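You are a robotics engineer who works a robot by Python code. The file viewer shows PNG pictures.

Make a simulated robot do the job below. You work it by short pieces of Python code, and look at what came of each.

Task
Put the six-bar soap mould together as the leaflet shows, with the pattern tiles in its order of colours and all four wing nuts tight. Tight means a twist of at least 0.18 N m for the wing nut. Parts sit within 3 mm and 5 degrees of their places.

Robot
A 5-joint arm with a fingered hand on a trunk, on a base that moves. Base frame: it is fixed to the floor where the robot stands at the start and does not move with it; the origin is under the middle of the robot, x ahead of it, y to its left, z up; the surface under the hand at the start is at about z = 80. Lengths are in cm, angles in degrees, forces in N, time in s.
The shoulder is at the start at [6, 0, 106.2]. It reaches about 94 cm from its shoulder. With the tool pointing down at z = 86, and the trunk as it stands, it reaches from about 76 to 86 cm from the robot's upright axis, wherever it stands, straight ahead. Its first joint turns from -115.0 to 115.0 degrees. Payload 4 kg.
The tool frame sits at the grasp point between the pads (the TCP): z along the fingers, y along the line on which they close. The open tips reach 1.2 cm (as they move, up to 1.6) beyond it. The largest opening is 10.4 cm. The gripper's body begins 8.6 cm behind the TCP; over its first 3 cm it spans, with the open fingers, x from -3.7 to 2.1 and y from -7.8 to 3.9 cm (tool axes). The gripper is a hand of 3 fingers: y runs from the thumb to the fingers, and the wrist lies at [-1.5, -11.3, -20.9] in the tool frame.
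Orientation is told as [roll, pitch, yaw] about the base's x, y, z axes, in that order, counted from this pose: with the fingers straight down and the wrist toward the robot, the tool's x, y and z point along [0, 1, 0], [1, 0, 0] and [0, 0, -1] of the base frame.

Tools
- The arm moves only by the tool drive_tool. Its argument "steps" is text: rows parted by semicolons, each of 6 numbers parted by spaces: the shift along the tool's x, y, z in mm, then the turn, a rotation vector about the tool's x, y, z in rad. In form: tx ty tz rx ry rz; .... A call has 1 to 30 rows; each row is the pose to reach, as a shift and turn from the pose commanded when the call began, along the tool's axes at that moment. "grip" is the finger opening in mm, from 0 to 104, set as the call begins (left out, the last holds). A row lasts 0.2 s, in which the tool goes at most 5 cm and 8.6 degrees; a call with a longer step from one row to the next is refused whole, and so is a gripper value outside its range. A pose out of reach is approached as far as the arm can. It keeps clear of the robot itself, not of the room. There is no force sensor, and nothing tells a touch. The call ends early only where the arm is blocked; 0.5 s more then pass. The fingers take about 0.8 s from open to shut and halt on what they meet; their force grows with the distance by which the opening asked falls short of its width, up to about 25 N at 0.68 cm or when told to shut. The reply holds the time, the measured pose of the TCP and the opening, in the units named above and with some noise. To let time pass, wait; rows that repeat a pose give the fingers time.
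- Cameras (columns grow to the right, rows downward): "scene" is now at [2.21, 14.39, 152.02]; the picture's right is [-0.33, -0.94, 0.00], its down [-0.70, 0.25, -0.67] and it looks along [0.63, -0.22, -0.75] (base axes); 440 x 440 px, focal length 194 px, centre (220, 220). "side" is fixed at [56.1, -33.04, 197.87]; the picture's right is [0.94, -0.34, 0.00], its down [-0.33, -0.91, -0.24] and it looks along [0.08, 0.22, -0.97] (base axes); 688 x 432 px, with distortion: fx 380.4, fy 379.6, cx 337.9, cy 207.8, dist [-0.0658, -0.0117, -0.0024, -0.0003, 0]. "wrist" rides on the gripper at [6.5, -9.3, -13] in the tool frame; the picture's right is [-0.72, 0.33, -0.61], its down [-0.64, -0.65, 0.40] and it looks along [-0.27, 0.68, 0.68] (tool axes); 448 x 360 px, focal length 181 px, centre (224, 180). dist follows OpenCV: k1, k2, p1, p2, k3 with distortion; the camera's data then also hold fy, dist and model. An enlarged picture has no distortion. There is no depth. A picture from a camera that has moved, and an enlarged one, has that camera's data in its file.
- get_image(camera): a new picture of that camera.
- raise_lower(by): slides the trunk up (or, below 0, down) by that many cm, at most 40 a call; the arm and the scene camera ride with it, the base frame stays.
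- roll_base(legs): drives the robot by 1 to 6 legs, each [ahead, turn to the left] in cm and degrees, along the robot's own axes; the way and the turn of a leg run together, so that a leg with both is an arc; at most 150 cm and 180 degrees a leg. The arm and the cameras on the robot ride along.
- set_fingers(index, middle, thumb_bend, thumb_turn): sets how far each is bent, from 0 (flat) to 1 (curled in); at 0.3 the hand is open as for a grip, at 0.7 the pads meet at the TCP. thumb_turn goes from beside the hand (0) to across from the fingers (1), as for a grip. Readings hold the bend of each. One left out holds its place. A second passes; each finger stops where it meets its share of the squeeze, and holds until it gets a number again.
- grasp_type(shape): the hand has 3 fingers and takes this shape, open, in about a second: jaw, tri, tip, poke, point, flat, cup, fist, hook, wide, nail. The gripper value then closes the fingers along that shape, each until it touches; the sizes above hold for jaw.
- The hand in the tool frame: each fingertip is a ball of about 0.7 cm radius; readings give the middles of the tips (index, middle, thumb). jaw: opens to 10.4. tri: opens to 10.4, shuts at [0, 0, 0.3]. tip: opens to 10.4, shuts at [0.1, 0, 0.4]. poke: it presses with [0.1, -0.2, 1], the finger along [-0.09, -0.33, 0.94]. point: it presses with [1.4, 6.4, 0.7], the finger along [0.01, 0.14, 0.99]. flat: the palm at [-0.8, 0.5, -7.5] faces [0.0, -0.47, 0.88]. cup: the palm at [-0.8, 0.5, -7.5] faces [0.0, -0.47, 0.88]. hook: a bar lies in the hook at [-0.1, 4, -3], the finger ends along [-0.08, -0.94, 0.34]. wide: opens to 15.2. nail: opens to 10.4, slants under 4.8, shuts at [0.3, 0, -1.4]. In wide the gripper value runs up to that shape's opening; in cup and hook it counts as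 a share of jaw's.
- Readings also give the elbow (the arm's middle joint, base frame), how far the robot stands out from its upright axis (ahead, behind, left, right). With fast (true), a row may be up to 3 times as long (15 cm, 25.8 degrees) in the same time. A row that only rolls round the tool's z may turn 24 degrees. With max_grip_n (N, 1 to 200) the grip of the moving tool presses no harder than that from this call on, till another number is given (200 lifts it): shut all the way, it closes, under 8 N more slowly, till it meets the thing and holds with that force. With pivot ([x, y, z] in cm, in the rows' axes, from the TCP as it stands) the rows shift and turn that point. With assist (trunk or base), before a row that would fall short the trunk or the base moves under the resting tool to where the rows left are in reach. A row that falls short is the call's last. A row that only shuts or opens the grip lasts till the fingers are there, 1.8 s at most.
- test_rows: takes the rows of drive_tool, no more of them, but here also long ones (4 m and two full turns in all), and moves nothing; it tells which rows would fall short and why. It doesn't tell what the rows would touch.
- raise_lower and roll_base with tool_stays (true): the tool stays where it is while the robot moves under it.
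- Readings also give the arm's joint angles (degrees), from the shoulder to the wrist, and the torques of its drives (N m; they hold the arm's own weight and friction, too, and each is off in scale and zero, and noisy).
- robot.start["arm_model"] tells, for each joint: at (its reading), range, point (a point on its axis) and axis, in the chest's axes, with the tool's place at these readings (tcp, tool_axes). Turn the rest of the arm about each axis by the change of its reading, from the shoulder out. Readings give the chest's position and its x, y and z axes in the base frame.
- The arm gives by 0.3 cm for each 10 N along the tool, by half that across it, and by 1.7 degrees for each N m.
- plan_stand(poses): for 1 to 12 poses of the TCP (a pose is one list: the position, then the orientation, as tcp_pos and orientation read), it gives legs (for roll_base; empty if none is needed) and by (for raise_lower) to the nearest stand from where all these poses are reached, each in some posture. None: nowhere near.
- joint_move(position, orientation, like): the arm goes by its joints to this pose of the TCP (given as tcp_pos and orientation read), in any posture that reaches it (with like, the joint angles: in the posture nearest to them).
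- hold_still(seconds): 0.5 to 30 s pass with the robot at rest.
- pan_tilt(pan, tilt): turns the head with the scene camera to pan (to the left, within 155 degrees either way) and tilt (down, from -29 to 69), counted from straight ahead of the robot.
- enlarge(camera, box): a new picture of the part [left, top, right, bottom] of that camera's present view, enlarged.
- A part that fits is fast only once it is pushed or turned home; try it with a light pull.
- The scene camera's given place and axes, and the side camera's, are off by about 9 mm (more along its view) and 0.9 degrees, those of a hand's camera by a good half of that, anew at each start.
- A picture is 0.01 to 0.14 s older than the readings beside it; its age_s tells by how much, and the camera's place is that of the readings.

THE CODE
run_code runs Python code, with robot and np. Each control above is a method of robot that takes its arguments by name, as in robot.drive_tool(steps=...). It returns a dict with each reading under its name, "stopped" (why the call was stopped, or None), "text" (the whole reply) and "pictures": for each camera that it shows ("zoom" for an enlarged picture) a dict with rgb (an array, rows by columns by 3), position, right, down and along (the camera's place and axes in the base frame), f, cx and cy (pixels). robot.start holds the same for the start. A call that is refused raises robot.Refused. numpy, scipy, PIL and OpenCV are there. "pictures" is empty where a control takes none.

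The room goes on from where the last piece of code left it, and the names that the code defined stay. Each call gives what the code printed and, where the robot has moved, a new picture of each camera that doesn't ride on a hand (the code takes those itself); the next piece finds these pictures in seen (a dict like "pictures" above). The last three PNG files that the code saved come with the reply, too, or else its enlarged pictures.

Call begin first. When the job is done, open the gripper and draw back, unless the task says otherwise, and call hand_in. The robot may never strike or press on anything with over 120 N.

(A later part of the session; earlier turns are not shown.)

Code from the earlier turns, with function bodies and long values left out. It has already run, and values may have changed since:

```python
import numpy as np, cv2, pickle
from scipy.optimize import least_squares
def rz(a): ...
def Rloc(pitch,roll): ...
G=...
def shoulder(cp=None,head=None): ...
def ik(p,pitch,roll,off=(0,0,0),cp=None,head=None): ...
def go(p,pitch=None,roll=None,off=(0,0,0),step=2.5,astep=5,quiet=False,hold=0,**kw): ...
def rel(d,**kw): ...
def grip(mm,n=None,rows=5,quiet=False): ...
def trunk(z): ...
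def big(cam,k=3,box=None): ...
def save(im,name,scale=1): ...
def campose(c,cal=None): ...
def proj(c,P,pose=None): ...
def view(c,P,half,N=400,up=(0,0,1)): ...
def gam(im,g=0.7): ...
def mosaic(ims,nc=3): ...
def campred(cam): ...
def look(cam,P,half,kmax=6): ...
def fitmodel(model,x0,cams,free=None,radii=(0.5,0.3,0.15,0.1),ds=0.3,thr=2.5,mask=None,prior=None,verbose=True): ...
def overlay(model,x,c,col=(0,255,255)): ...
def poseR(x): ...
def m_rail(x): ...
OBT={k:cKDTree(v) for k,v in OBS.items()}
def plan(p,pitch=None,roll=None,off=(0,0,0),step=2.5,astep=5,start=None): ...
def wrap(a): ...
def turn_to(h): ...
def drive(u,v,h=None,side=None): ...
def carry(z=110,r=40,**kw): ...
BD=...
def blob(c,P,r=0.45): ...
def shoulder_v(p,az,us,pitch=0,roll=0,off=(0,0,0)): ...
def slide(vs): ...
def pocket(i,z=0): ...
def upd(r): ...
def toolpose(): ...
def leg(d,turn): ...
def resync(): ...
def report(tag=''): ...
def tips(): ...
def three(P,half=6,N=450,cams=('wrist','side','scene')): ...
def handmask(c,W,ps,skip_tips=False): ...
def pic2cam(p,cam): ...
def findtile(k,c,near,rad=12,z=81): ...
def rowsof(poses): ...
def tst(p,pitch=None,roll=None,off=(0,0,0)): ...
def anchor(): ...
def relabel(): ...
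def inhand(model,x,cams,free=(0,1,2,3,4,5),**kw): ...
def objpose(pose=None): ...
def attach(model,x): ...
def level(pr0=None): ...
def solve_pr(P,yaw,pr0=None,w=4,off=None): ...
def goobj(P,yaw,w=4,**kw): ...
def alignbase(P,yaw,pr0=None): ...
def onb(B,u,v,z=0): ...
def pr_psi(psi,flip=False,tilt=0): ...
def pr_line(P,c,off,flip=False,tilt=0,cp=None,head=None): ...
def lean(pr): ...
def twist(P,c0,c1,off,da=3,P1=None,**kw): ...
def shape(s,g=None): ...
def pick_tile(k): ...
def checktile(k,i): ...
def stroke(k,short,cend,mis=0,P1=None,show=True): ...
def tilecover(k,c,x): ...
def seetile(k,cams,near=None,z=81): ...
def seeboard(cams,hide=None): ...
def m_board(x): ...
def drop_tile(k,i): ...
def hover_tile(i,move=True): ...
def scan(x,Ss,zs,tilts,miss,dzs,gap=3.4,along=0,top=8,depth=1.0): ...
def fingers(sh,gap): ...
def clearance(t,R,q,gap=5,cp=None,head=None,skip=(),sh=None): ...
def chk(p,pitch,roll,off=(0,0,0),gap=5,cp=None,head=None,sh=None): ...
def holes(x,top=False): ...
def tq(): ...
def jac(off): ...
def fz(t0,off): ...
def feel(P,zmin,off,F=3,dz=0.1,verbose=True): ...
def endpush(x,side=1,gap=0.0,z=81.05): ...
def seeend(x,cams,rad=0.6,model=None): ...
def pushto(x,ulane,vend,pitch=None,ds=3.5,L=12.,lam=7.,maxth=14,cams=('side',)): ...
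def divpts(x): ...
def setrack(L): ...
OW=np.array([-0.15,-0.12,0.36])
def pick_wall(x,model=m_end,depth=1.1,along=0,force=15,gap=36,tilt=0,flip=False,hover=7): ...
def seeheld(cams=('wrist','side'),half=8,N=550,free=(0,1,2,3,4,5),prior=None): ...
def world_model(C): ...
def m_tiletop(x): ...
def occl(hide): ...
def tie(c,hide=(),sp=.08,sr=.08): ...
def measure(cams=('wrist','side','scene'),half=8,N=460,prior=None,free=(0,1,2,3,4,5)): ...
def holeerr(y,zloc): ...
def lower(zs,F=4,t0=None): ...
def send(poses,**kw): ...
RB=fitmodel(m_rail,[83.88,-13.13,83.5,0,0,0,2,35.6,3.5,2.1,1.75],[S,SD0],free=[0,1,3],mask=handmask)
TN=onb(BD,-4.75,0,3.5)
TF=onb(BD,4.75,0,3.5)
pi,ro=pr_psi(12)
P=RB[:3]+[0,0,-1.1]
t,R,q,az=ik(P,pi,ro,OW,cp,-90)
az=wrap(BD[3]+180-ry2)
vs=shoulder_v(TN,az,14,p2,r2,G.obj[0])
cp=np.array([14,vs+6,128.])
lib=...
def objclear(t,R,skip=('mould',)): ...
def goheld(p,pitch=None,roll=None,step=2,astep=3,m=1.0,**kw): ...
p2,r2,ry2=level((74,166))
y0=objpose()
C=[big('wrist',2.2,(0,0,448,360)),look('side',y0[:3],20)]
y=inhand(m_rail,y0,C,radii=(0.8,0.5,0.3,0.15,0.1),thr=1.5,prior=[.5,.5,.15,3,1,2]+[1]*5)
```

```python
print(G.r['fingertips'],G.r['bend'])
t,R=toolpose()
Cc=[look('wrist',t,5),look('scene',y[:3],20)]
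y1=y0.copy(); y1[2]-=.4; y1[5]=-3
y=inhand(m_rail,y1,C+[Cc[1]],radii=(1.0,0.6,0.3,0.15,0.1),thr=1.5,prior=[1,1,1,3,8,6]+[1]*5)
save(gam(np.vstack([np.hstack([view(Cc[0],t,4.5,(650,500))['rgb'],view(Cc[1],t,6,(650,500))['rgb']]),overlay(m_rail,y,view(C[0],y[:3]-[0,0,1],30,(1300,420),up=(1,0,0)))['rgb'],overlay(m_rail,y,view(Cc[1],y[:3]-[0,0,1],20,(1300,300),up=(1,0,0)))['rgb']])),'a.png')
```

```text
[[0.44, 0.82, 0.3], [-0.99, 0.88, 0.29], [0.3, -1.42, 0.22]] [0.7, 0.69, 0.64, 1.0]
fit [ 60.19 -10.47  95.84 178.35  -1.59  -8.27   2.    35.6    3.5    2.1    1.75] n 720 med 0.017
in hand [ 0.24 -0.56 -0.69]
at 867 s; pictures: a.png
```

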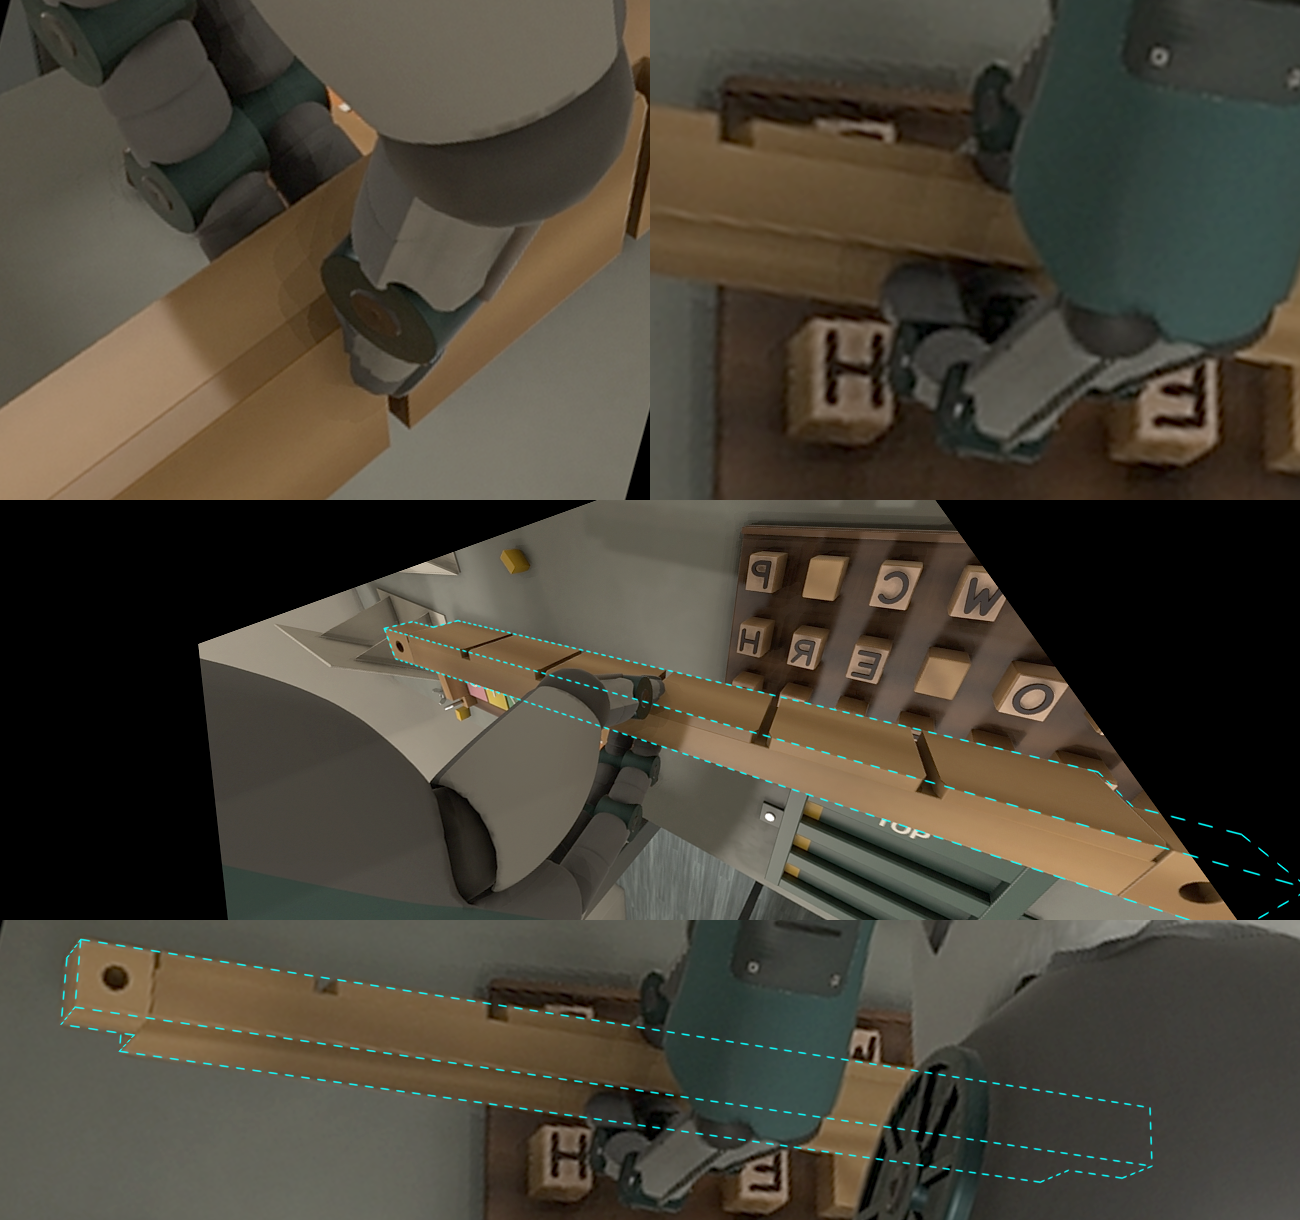

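```python
print(level((74,175)))
ro=170.5; pi=least_squares(lambda p:(Rloc(p[0],ro)@G.obj[1])[2,0],[75]).x[0]; Ro=Rloc(pi,ro)@G.obj[1]; ryaw=np.degrees(np.arctan2(Ro[1,0],Ro[0,0])); print(pi,ryaw,np.degrees(np.arcsin(Ro[2,1])))
goheld([58,-10,96],pi,ro)
D=np.array([58,11,83.5]); az=wrap(181.5-ryaw); vs=shoulder_v(D,az,shoulder()[0],pi,ro,G.obj[0]); print(az,vs)
slide(vs); anchor(); print(G.r['fingertips'])
goheld(D+[0,0,10],pi,ro); relabel(); goheld(D+[0,0,4],pi,ro,m=0.5)
y0=objpose(); C=[big('wrist',2.2,(0,0,448,360)),look('side',y0[:3],20),look('scene',y0[:3],20)]
y=inhand(m_rail,y0,C,radii=(0.8,0.5,0.3,0.15,0.1),thr=1.5,prior=[.5,.5,.5,3,3,3]+[1]*5); print(y0[:6])
save(gam(np.vstack([overlay(m_rail,y,view(c,y[:3]-[0,0,1],h,(1300,400),up=(1,0,0)))['rgb'] for c,h in zip(C[1:],(23,23))])),'a.png')
```

```text
(np.float64(73.6792680420237), np.float64(178.50685132145412), np.float64(-178.6766727099025))
74.06033654729096 -172.26735028687375 -4.816578775195093
part clear {'type': 6.8}
go tcp [57.48 -9.74 95.37] q [-76.9  60.3  81.1  75.6 170.3] az -13.3 gap 0.89 err [ 0.01 -0.11  0.04] rot [ 0.1 -0.1  0.3] tq [ -0.2 -17.6  -7.    0.8   0. ]
-6.232649713126193 16.99467130351242
base [ 13.79  22.72 128.21] head -90.3 shoulder [ 13.76  16.72 128.21]
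[[0.67, 0.98, 0.29], [-0.99, 0.88, 0.29], [0.3, -1.42, 0.22]]
part clear {'leaflet': 7.6, 'type': 5.7}
go tcp [57.43 11.28 92.85] q [-84.4  62.2  82.7  72.2 170.8] az -5.8 gap 0.89 err [-0.   -0.01  0.01] rot [-0.2  0.1 -0.2] tq [  0.4 -18.3  -5.8   0.7  -0.1]
part clear {'leaflet': 4.9, 'type': 1.2, 'z': 2.6}
go tcp [57.46 11.29 86.76] q [-84.4  70.9  77.   69.4 170.7] az -5.8 gap 0.89 err [ 0.03 -0.   -0.08] rot [-0.1  0.3 -0.1] tq [  0.2 -18.5  -5.6   0.7  -0. ]
fit [  58.08   11.04   87.46 -179.03   -0.98   -4.58    2.     35.6     3.5     2.1     1.75] n 700 med 0.013
in hand [ 0.2  -0.61 -0.72]
[  58.03   11.     87.42 -178.28   -0.26   -4.71]
at 872 s; pictures: scene, side, a.png
```

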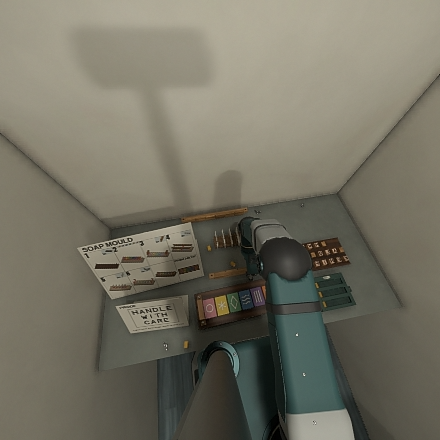

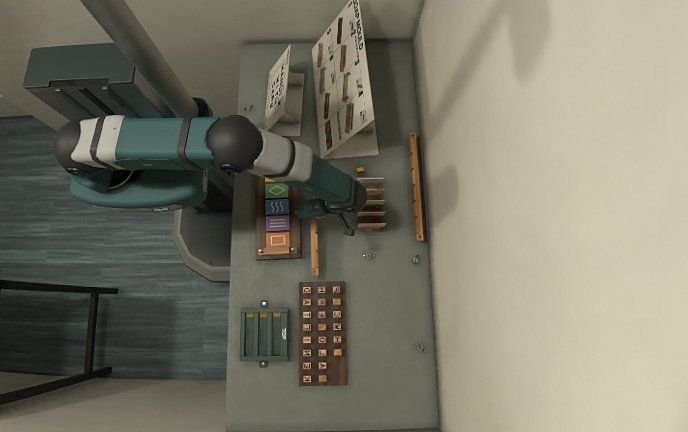

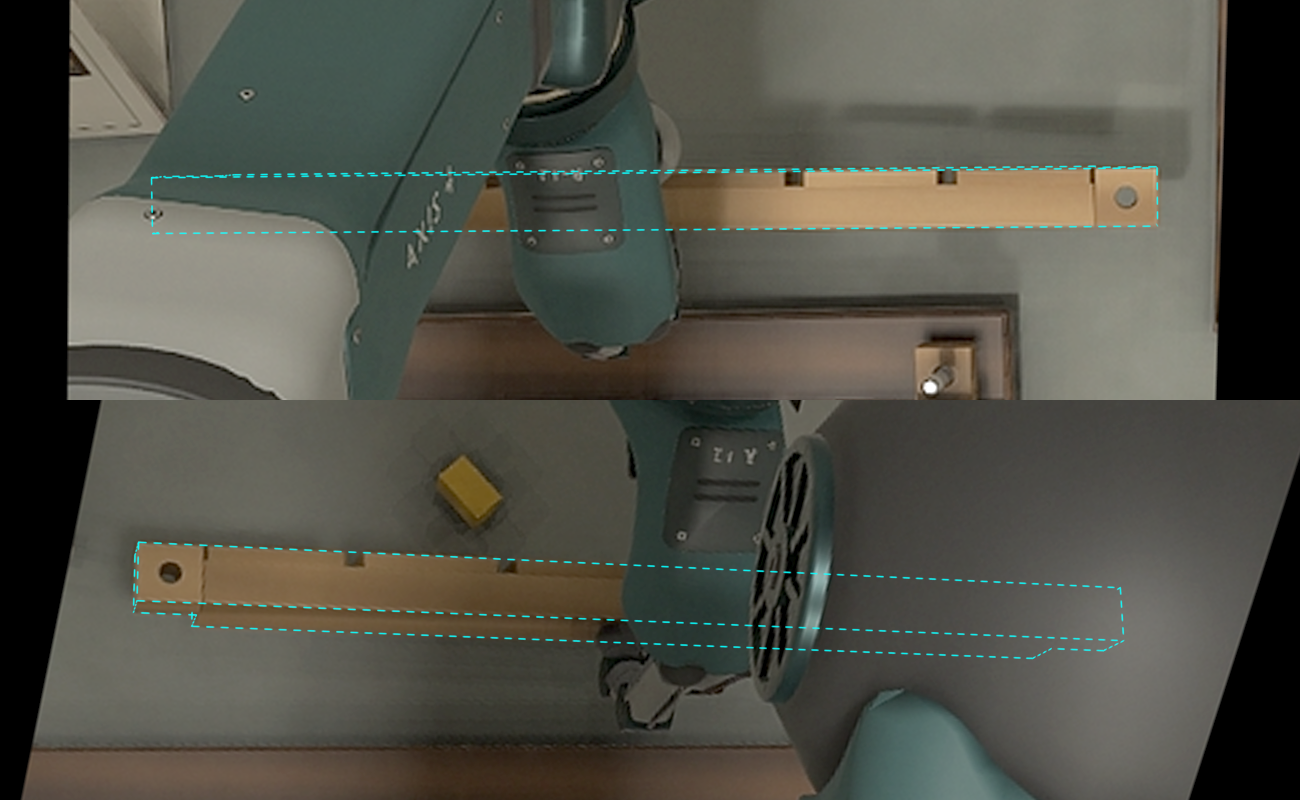

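```python
relabel(); go(D+[0,0.6,1.7],off=G.obj[0],step=.8); grip(0,10)
ok=lower(np.arange(85.0,83.3,-0.15),F=5)
print(G.r['fingertips'])
grip(36); rel([0,0,8],step=1.5)
go([58,0,98],37,165); go([58,0,98],37,0,astep=6); go([60,-8,100],0,0)
C=[look('side',D,20),look('scene',D,20)]
RB=fitmodel(m_rail,[58.08,11.6,83.5,1,0,0,2,35.6,3.5,2.1,1.75],C,free=[0,1,3],mask=handmask,radii=(.7,.3,.15,.1))
save(gam(overlay(m_rail,RB,view(C[0],D-[0,0,1],23,(1300,400),up=(1,0,0)))['rgb']),'a.png')
```

```text
go tcp [57.41 11.85 84.53] q [-85.1  73.7  75.5  67.6 170.5] az -5.1 gap 0.89 err [0.03 0.01 0.03] rot [-0.  -0.2  0.1] tq [ -0.  -18.1  -6.    0.8   0. ]
grip 0.91 [0.69, 0.69, 0.64, 1.0] [[0.52, 0.83, 0.38], [-1.04, 0.96, 0.45], [0.25, -1.48, 0.31]]
85.00:0.1/0.09 84.85:0.2/0.08 84.70:-0.3/0.16 84.55:0.2/0.08 84.40:0.3/0.11 84.25:0.2/0.04 84.10:-0.1/0.09 83.95:0.8/0.11 83.80:-0.1/0.09 83.65:0.2/0.09 83.50:1.0/0.06 83.35:4.0/0.22
[[0.52, 0.91, 0.31], [-1.04, 0.96, 0.45], [0.35, -1.4, 0.31]]
grip 3.83 [0.57, 0.57, 0.55, 1.0] [[0.62, 2.52, 0.41], [-1.08, 2.38, 0.33], [-0.03, -2.9, 0.37]]
go tcp [57.2  11.82 90.64] q [-84.9  65.   81.6  70.7 170.4] az -5.3 gap 3.75 err [-0.18 -0.03 -0.01] rot [ 0.1  0.2 -0. ] tq [ -0.1 -17.8  -6.2   0.8   0. ]
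go tcp [57.9  -0.15 98.1 ] q [-69.9  39.8 114.3  25.9 164.7] az -20.3 gap 3.73 err [-0.1  -0.15  0.1 ] rot [0. 0. 0.] tq [ -0.2 -14.8  -5.9  -0.2  -0.1]
go tcp [57.95 -0.03 98.02] q [-67.6  47.1  98.2  34.5  -0.3] az -22.6 gap 3.78 err [-0.05 -0.03  0.02] rot [-0.1 -0.2  0.3] tq [  0.1 -17.   -6.9   0.   -0. ]
go tcp [ 60.02  -8.11 100.04] q [-60.3  38.8 119.  -15.    0.2] az -29.9 gap 3.74 err [ 0.02 -0.11  0.04] rot [ 0.  -0.2 -0.2] tq [  0.4 -14.3  -7.   -0.8  -0. ]
fit [57.65 11.05 83.5   1.88  0.    0.    2.   35.6   3.5   2.1   1.75] n 33 med 0.025
at 897 s; pictures: scene, side, a.png
```

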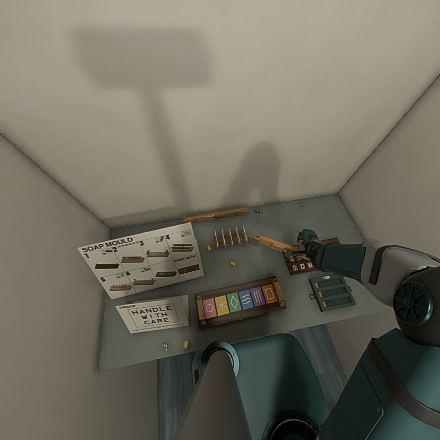

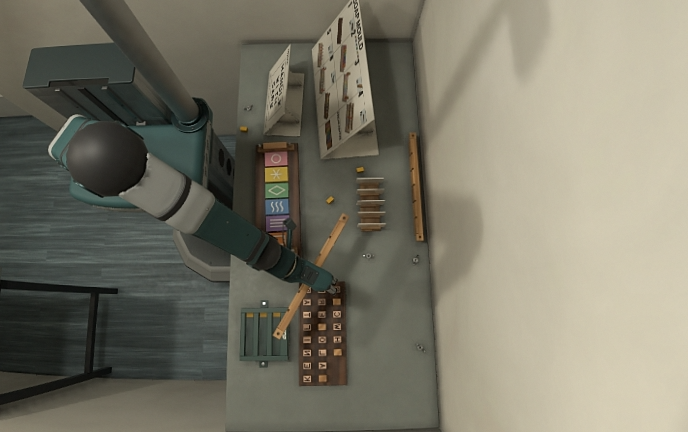

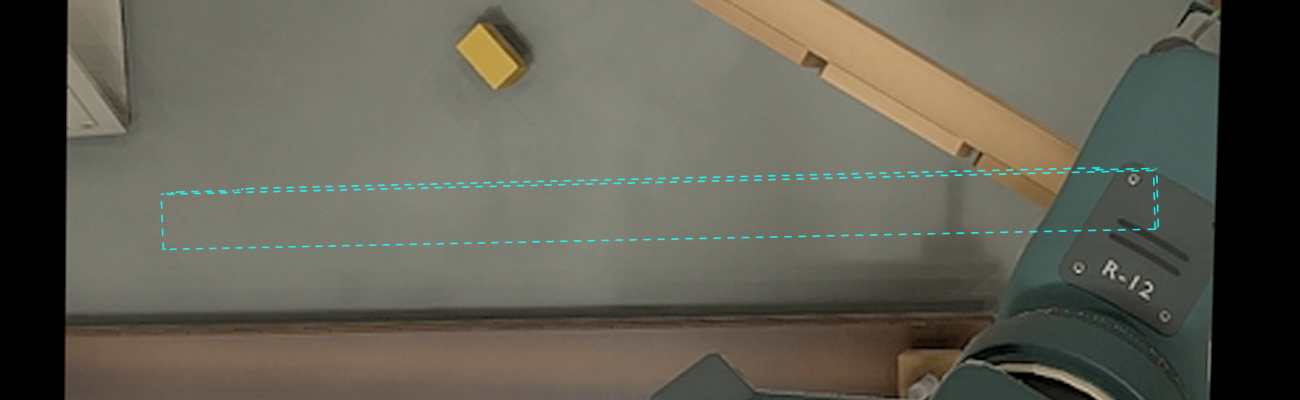

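```python
print(G.r['fingertips'],G.r['bend'],G.r['finger_gap'])
t,R=toolpose()
Cc=[look('wrist',t,5),look('scene',t,8)]
y0=objpose(); y0[:3]+=R@np.array([0,-1.4,0]); C=[big('wrist',2.2,(0,0,448,360)),look('side',y0[:3],20),look('scene',y0[:3],20)]
y=inhand(m_rail,y0,C,radii=(1.2,0.8,0.5,0.3,0.15,0.1),thr=1.5,prior=[1,1,1,5,8,6]+[1]*5); print(y0[:6])
save(gam(np.vstack([np.hstack([view(Cc[0],t,4.5,(650,500))['rgb'],view(Cc[1],t,6,(650,500))['rgb']]),overlay(m_rail,y,view(C[0],y[:3]-[0,0,1],30,(1300,560),up=(1,0,0)))['rgb']])),'a.png')
```

```text
[[0.62, 2.52, 0.41], [-1.11, 2.49, 0.36], [0.0, -2.79, 0.28]] [0.57, 0.57, 0.55, 1.0] 3.74
fit [ 58.31  -7.37 100.55 -30.31   2.4    0.96   2.    35.6    3.5    2.1    1.75] n 849 med 0.017
in hand [-0.22 -1.85 -0.52]
[ 58.38  -6.93 100.75 -30.77  -1.18   1.15]
at 897 s; pictures: a.png
```

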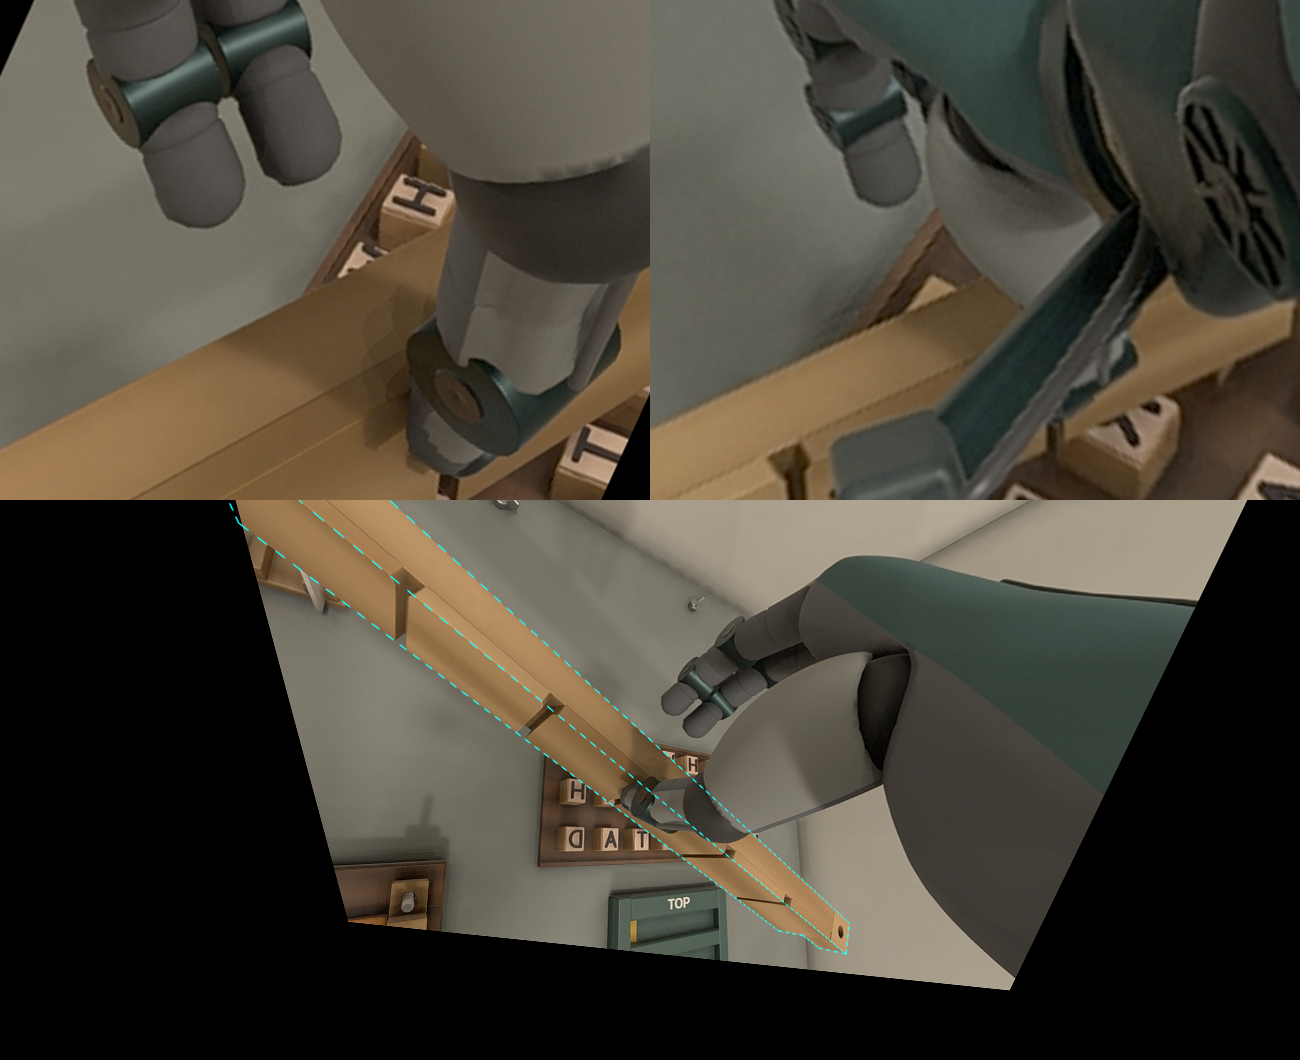

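```python
grip(0,5)
G.obj=(G.obj[0]+np.array([0,G.r['fingertips'][2][1]+2.79,0]),G.obj[1])
goheld([52,10,99]); 
y0=objpose(); C=[big('wrist',2.2,(0,0,448,360)),look('side',y0[:3],20),look('scene',y0[:3],20)]
y=inhand(m_rail,y0,C,radii=(0.8,0.5,0.3,0.15,0.1),thr=1.5,prior=[1,1,1,5,5,5]+[1]*5); print(y0[:6]); print(level())
save(gam(np.vstack([overlay(m_rail,y,view(c,y[:3]-[0,0,1],h,(1300,420),up=(1,0,0)))['rgb'] for c,h in zip(C,(30,21))])),'a.png')
```

```text
grip 0.65 [0.71, 0.71, 0.59, 1.0] [[0.52, 0.31, 0.35], [-1.09, 0.2, 0.37], [0.06, -2.19, 0.28]]
part clear {}
go tcp [53.25 10.03 98.53] q [-78.4  33.5 141.4 -31.7   0.4] az -11.8 gap 0.64 err [-0.02  0.07  0.04] rot [ 0.3  0.1 -0.2] tq [ -0.1 -11.4  -3.8  -0.8   0. ]
fit [ 52.01  10.24  99.12 -13.67   3.22   1.02   2.    35.6    3.5    2.1    1.75] n 842 med 0.017
in hand [-0.05 -1.26 -0.59]
[ 51.98  10.07  99.05 -12.4    2.8    1.08]
(np.float64(-3.0043953694051), np.float64(-1.3473543107803274), np.float64(-0.4615640717181992))
at 904 s; pictures: scene, side, a.png
```

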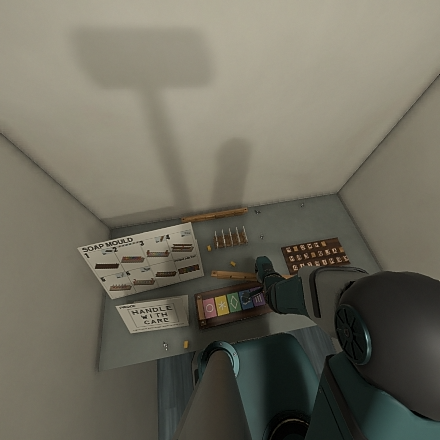

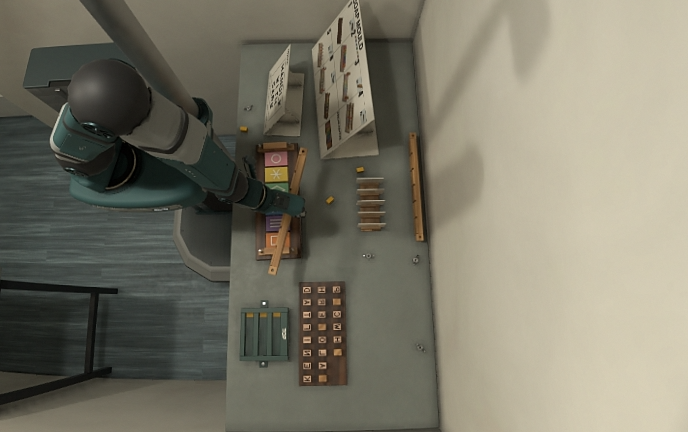

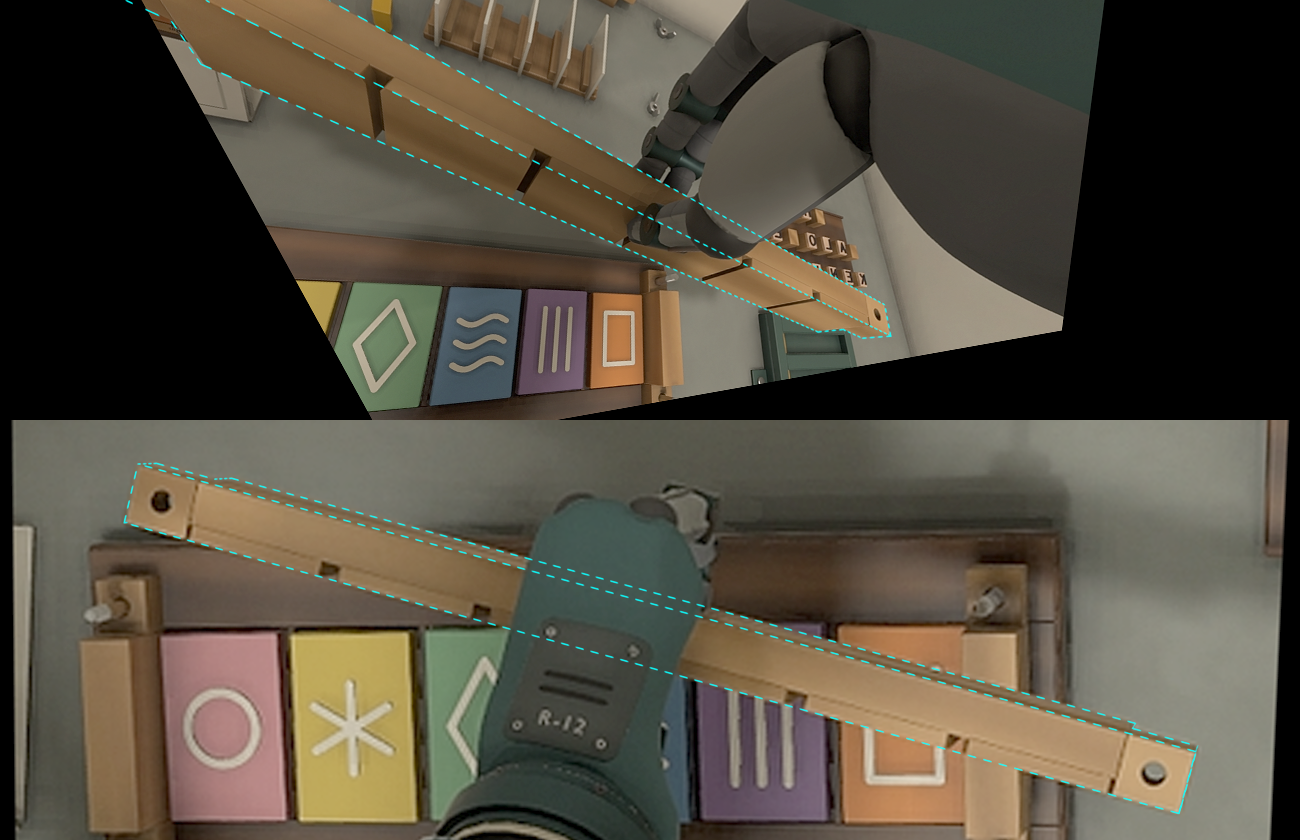

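```python
alignbase(TF,BD[3])
goobj(TF+[0,0,8],BD[3],w=6); relabel(); goobj(TF+[0,0,4.3],BD[3],w=6,step=1)
def measure_rail(cams=('wrist','side','scene'),show=(1,2),radii=(0.4,0.25,0.15,0.08)):
    y0=objpose(); m=G.om[0]; C=[]
    for cn in cams:
        c=big('wrist',2.2,(0,0,448,360)) if cn=='wrist' else (big('side',6,(250,135,310,265)) if cn=='side' else big('scene',6,G.sbox))
        C.append(c if cn=='side' else tie(c,[(m,y0)],*((.08,.08) if cn=='wrist' else (.3,.3))))
    y=fitmodel(m,y0,C,free=[0,1,2,3,4,5],mask=handmask,radii=radii,thr=1.5,prior=[.5,.5,.3,3,2,2]+[1]*5,ds=.25)
    attach(m,y); relabel(); G.C=C; print(holeerr(y,-1.75)@rz(BD[3]))
    ims=[]
    for k in show:
        ims.append(np.hstack([overlay(m,y,view(C[k],y[:3]+poseR(y)@np.array([0,s*16,-2]),5,(420,330),up=(1,0,0) if k!=2 else (0,0,1)))['rgb'] for s in(1,-1)]))
    return gam(np.vstack(ims))
def scenebox():
    uv=proj(campred('scene'),[onb(BD,a*8,b*21,z) for a in(1,-1) for b in(1,-1) for z in(0,8)]); G.sbox=(*np.clip(uv.min(0),0,440),*np.clip(uv.max(0),0,440))
scenebox(); save(measure_rail(),'a.png')
```

```text
level -3.0 -1.3 az 2.3
base [ 13.83  20.83 128.05] head -90.2 shoulder [ 13.8   14.83 128.05]
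pitch,roll -3.0 -1.4 orientation error [-0.03 -0.   -0.  ]
go tcp [52.44 17.86 92.98] q [-92.6  46.3 141.  -47.3  -1.5] az 2.4 gap 0.37 err [-0.    0.03 -0.01] rot [-0.1 -0.   0.1] tq [ -0.3 -12.3  -1.1  -0.9   0. ]
pitch,roll -3.0 -1.4 orientation error [-0.03 -0.   -0.  ]
go tcp [52.43 17.92 89.32] q [-92.7  54.  137.4 -51.4  -1.3] az 2.5 gap 0.37 err [-0.01  0.09  0.03] rot [0.1 0.  0.1] tq [  0.2 -13.6  -0.5  -0.9  -0. ]
 tie wrist [ 0.01 -0.    0.01 -0.05  0.52 -0.07]
 tie scene [-0.    0.05 -0.4   0.08  0.03  2.35]
fit [51.2  17.75 89.8   1.64  0.61 -0.95  2.   35.6   3.5   2.1   1.75] n 887 med 0.021
[[ 0.09  0.01  0.83]
 [-0.04  0.01  1.38]]
at 908 s; pictures: scene, side, a.png
```

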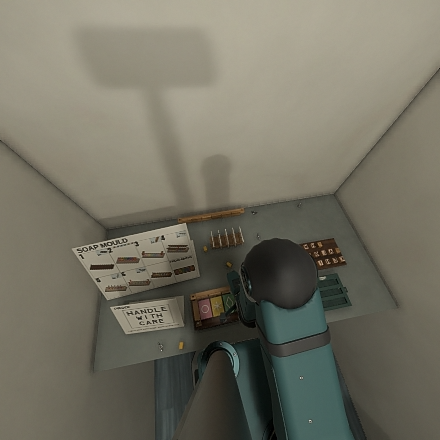

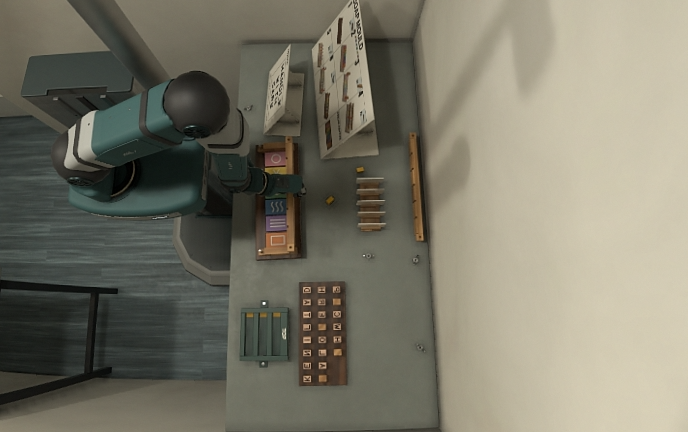

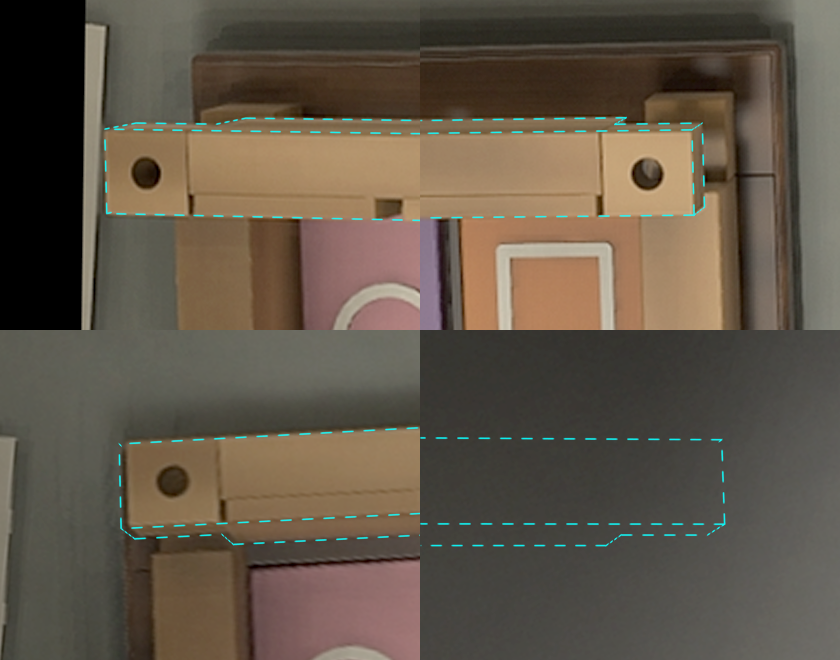

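```python
lib = r'''
def tie(c,hide=(),sp=.08,sr=.08):
    c.pop('fix',None); C,Rc=campose(c); E,B=world_model(C); x0=np.r_[BD[:3],BD[3],0,0]
    x=fitmodel(lambda x:(E,B,poseR(x),x[:3]),x0,[c],free=[0,1,2,3],radii=(0.2,0.12,0.08),thr=1.5,mask=occl(hide),prior=np.array([sp,sp,sp*.5,sr*.5,sr,sr])*.6,verbose=False,ds=.25)
    D=poseR(x0)@poseR(x).T; f=lambda p:x0[:3]+D@(p-x[:3])
    c['fix']=(f(C),D@Rc); c['corr']=(f,D); print(' tie',c['cam'],np.round(x0-x,2)[:4]); return c
def measure_rail(cams=('wrist','side'),radii=(0.4,0.25,0.15,0.08)):
    y0=objpose(); m=G.om[0]; C=[]
    for cn in cams:
        c=big('wrist',2.2,(0,0,448,360)) if cn=='wrist' else big('side',6,(245,135,310,265))
        C.append(c if cn=='side' else tie(c,[(m,y0)]))
    y=fitmodel(m,y0,C,free=[0,1,2,3,4,5],mask=handmask,radii=radii,thr=1.5,prior=[.5,.5,.3,3,2,2]+[1]*5,ds=.25)
    attach(m,y); relabel(); G.C=C; print(holeerr(y,-1.75)@rz(BD[3]))
    ims=[overlay(m,y,view(c,y[:3]+poseR(y)@np.array([0,s*16,-2]),5,(350,330),up=(1,0,0) if c['cam']=='side' else (0,0,1)))['rgb'] for c in C for s in(1,-1)]
    return gam(np.hstack(ims))
'''
open('lib31.py','w').write(lib); exec(lib)
measure_rail()
TFb=onb(BD,4.79,0,3.5)
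goobj(TFb+[0,0,3.7],BD[3],w=8,step=.4)
save(measure_rail(),'a.png')
```

```text
tie wrist [ 0.02 -0.01  0.   -0.02]
fit [51.18 17.76 89.77  1.7   0.39 -0.85  2.   35.6   3.5   2.1   1.75] n 782 med 0.016
[[ 0.06  0.02  0.83]
 [-0.04  0.02  1.33]]
pitch,roll -3.4 -1.6 orientation error [-1.03 -0.04 -0.01]
go tcp [52.45 17.84 88.75] q [-92.6  55.4 136.9 -52.8  -1.5] az 2.4 gap 0.37 err [-0.   -0.04 -0.02] rot [ 0.1 -0.1 -0.1] tq [  0.1 -13.5  -0.6  -0.8  -0. ]
 tie wrist [ 0.02  0.03 -0.01 -0.08]
fit [51.19 17.71 89.18  1.69 -0.06 -0.95  2.   35.6   3.5   2.1   1.75] n 775 med 0.016
[[ 0.1  -0.04  0.22]
 [-0.02 -0.04  0.77]]
at 910 s; pictures: scene, side, a.png
```

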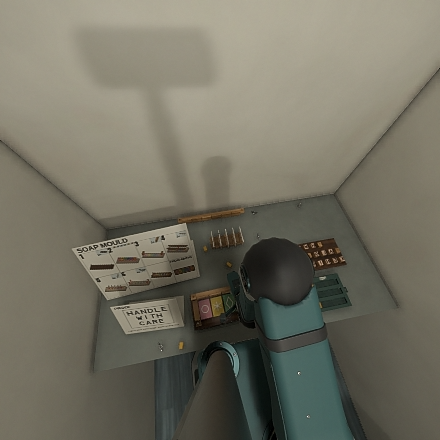

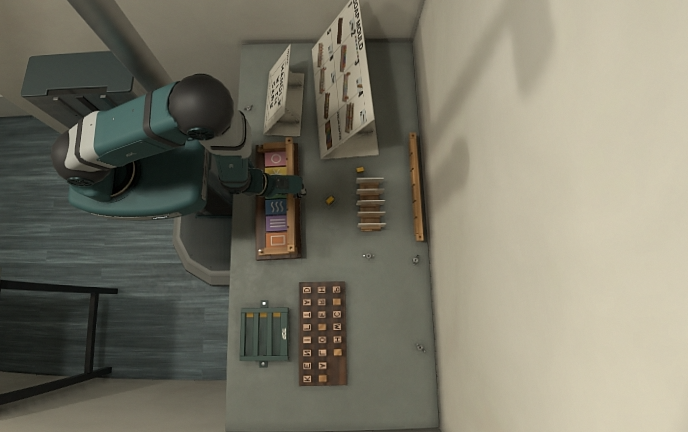

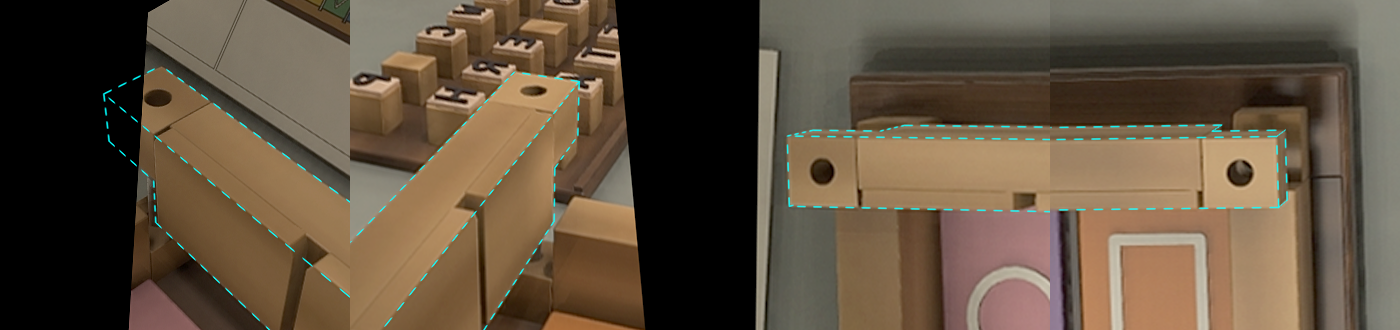

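```python
rel([-.07,.04,0],quiet=True); ok=lower(np.arange(89.05,88.55,-0.15),F=2.5); measure_rail()
e=holeerr(objpose(),-1.75)[1]; rel([-e[0]*.7,-e[1]*.7,0],quiet=True)
ok=lower(np.arange(88.45,87.6,-0.15),F=2.5)
save(measure_rail(),'a.png')
```

```text
89.05:-0.1/-0.01 88.90:-0.3/-0.02 88.75:0.7/-0.02 88.60:-0.0/-0.02
 tie wrist [-0.03  0.   -0.01 -0.09]
fit [51.1  17.66 88.58  1.55 -0.63 -0.36  2.   35.6   3.5   2.1   1.75] n 780 med 0.015
[[ 0.07 -0.07 -0.21]
 [-0.13 -0.07  0.  ]]
88.45:0.6/-0.01 88.30:-0.1/0.03 88.15:-0.4/0.06 88.00:-0.5/-0.02 87.85:-0.2/-0.01 87.70:0.9/0.09
 tie wrist [-0.02 -0.04 -0.01 -0.06]
fit [51.24 17.64 87.8   1.87  0.54 -0.74  2.   35.6   3.5   2.1   1.75] n 782 med 0.014
[[ 0.07 -0.1  -1.11]
 [ 0.06 -0.1  -0.67]]
at 916 s; pictures: scene, side, a.png
```

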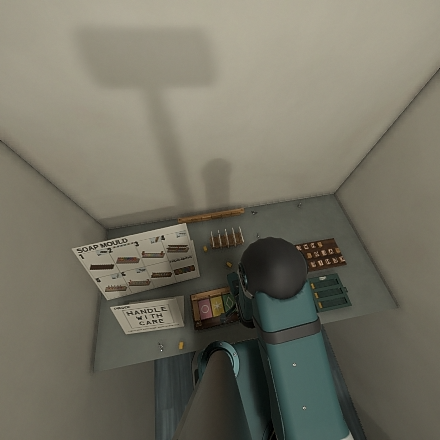

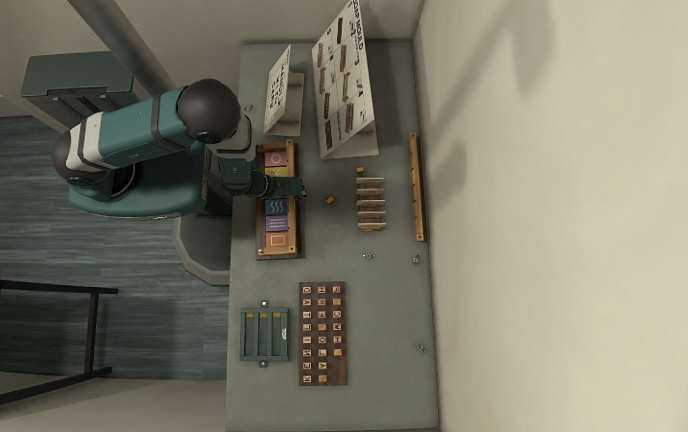

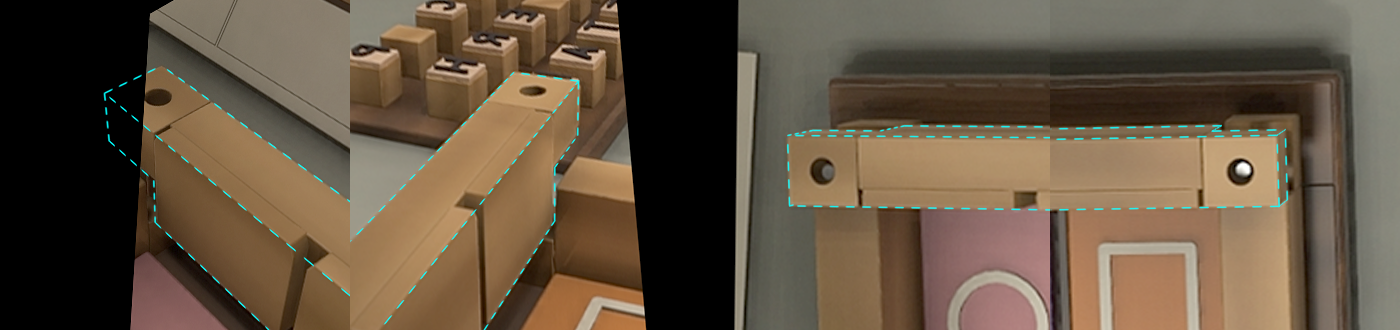

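```python
rel([0,.09,0],quiet=True)
ok=lower(list(np.arange(87.55,85.8,-0.2))+list(np.arange(85.8,85.3,-0.1)),F=3.5)
save(measure_rail(),'a.png'); print(G.r['fingertips'])
```

```text
87.55:-0.2/-0.09 87.35:2.0/0.07 87.15:6.1/0.20 STOP
 tie wrist [ 0.02  0.02  0.02 -0.05]
fit [51.24 17.79 87.45  1.93  0.23  0.13  2.   35.6   3.5   2.1   1.75] n 776 med 0.015
[[ 0.06  0.07 -1.2 ]
 [ 0.09  0.08 -1.28]]
[[0.46, 0.38, 0.25], [-1.09, 0.2, 0.37], [-0.01, -2.14, 0.31]]
at 918 s; pictures: scene, side, a.png
```

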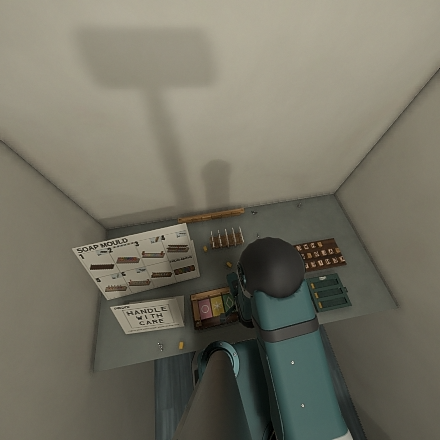

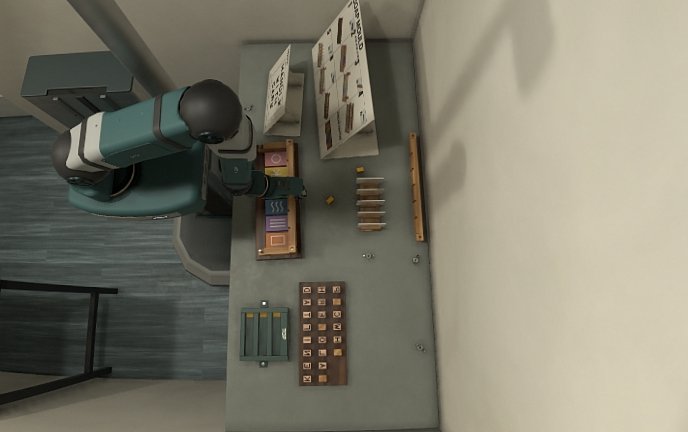

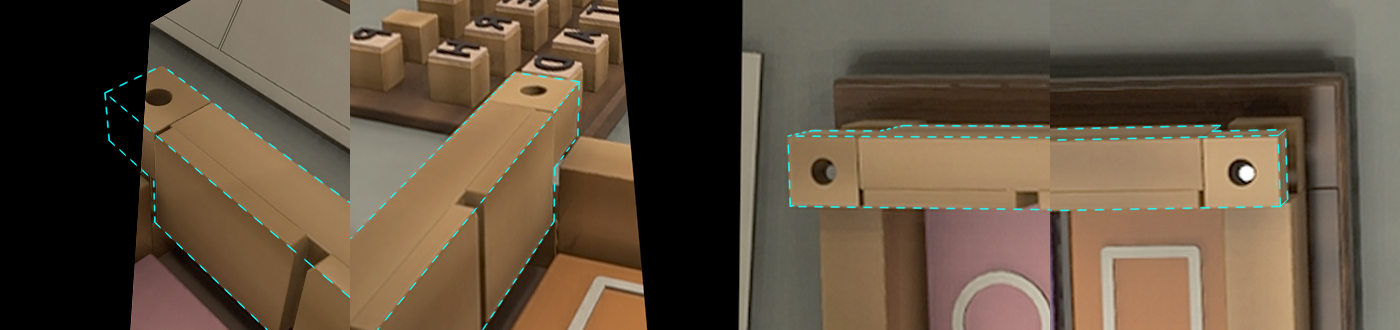

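```python
P0=G.cmd[0].copy()
rel([0,0,.35],quiet=True); t0=tq(); relabel(); z=objpose()[2]; print(z)
rel([0.04,-.09,0],quiet=True)
ok=lower(np.arange(z-.12,86.7,-0.12),F=3)
save(measure_rail(),'a.png')
```

```text
87.4974845868972
87.38:3.0/0.06 STOP
 tie wrist [ 0.    0.07  0.07 -0.04]
fit [51.25 17.65 87.45  1.93  0.39  0.09  2.   35.6   3.5   2.1   1.75] n 778 med 0.016
[[ 0.07 -0.06 -1.21]
 [ 0.09 -0.06 -1.27]]
at 919 s; pictures: scene, side, a.png
```

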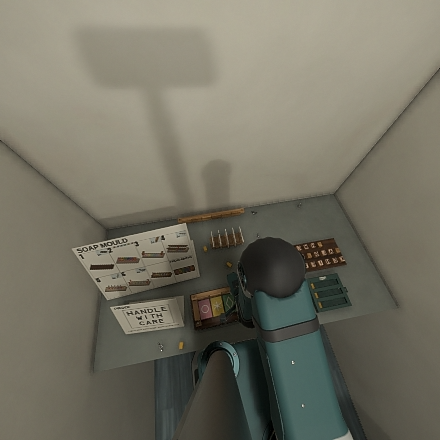

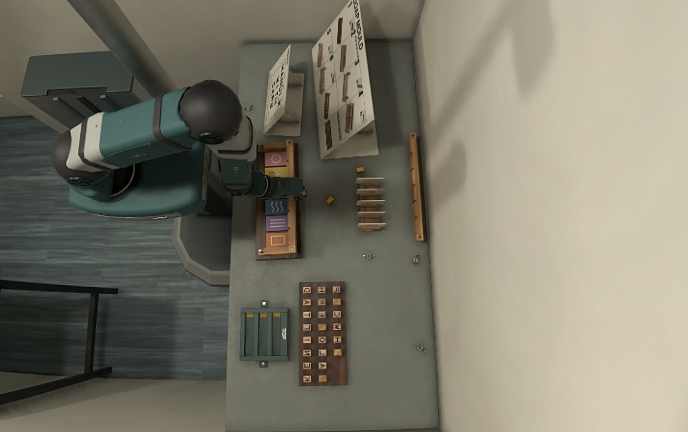

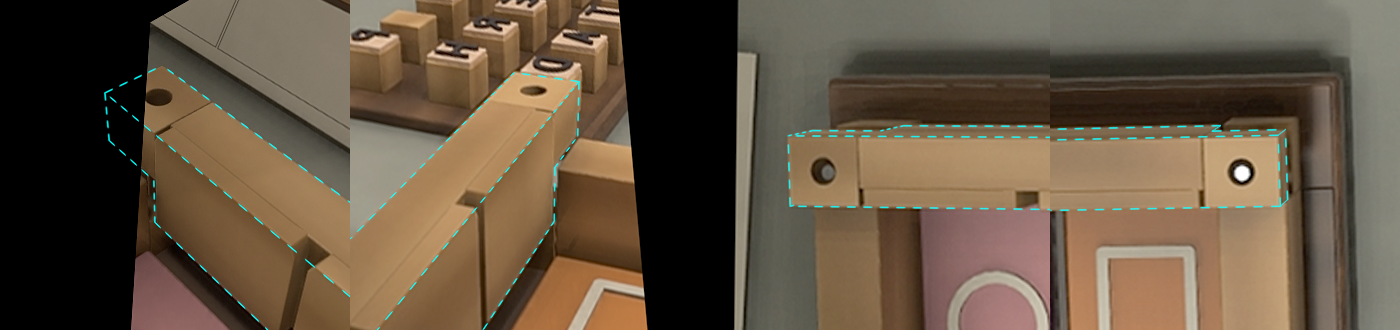

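```python
PR=onb(BD,3.8,-16,85-82.02); PL=onb(BD,3.8,16,85-82.02)
V=[view(look('wrist',PR,3.5),PR,3,(460,460)),view(look('wrist',PL,3.5),PL,3,(460,460)),view(look('scene',PL,3.5),PL,3,(460,460))]
S=look('side',PR,4); S2=look('side',PL,4)
V+=[view(S,PR,3,460),view(S2,PL,3,460,up=(1,0,0)),view(look('scene',PR,3.5),PR,3,(460,460))]
save(gam(mosaic(V),.6),'a.png')
```

```text
at 919 s; pictures: a.png
```

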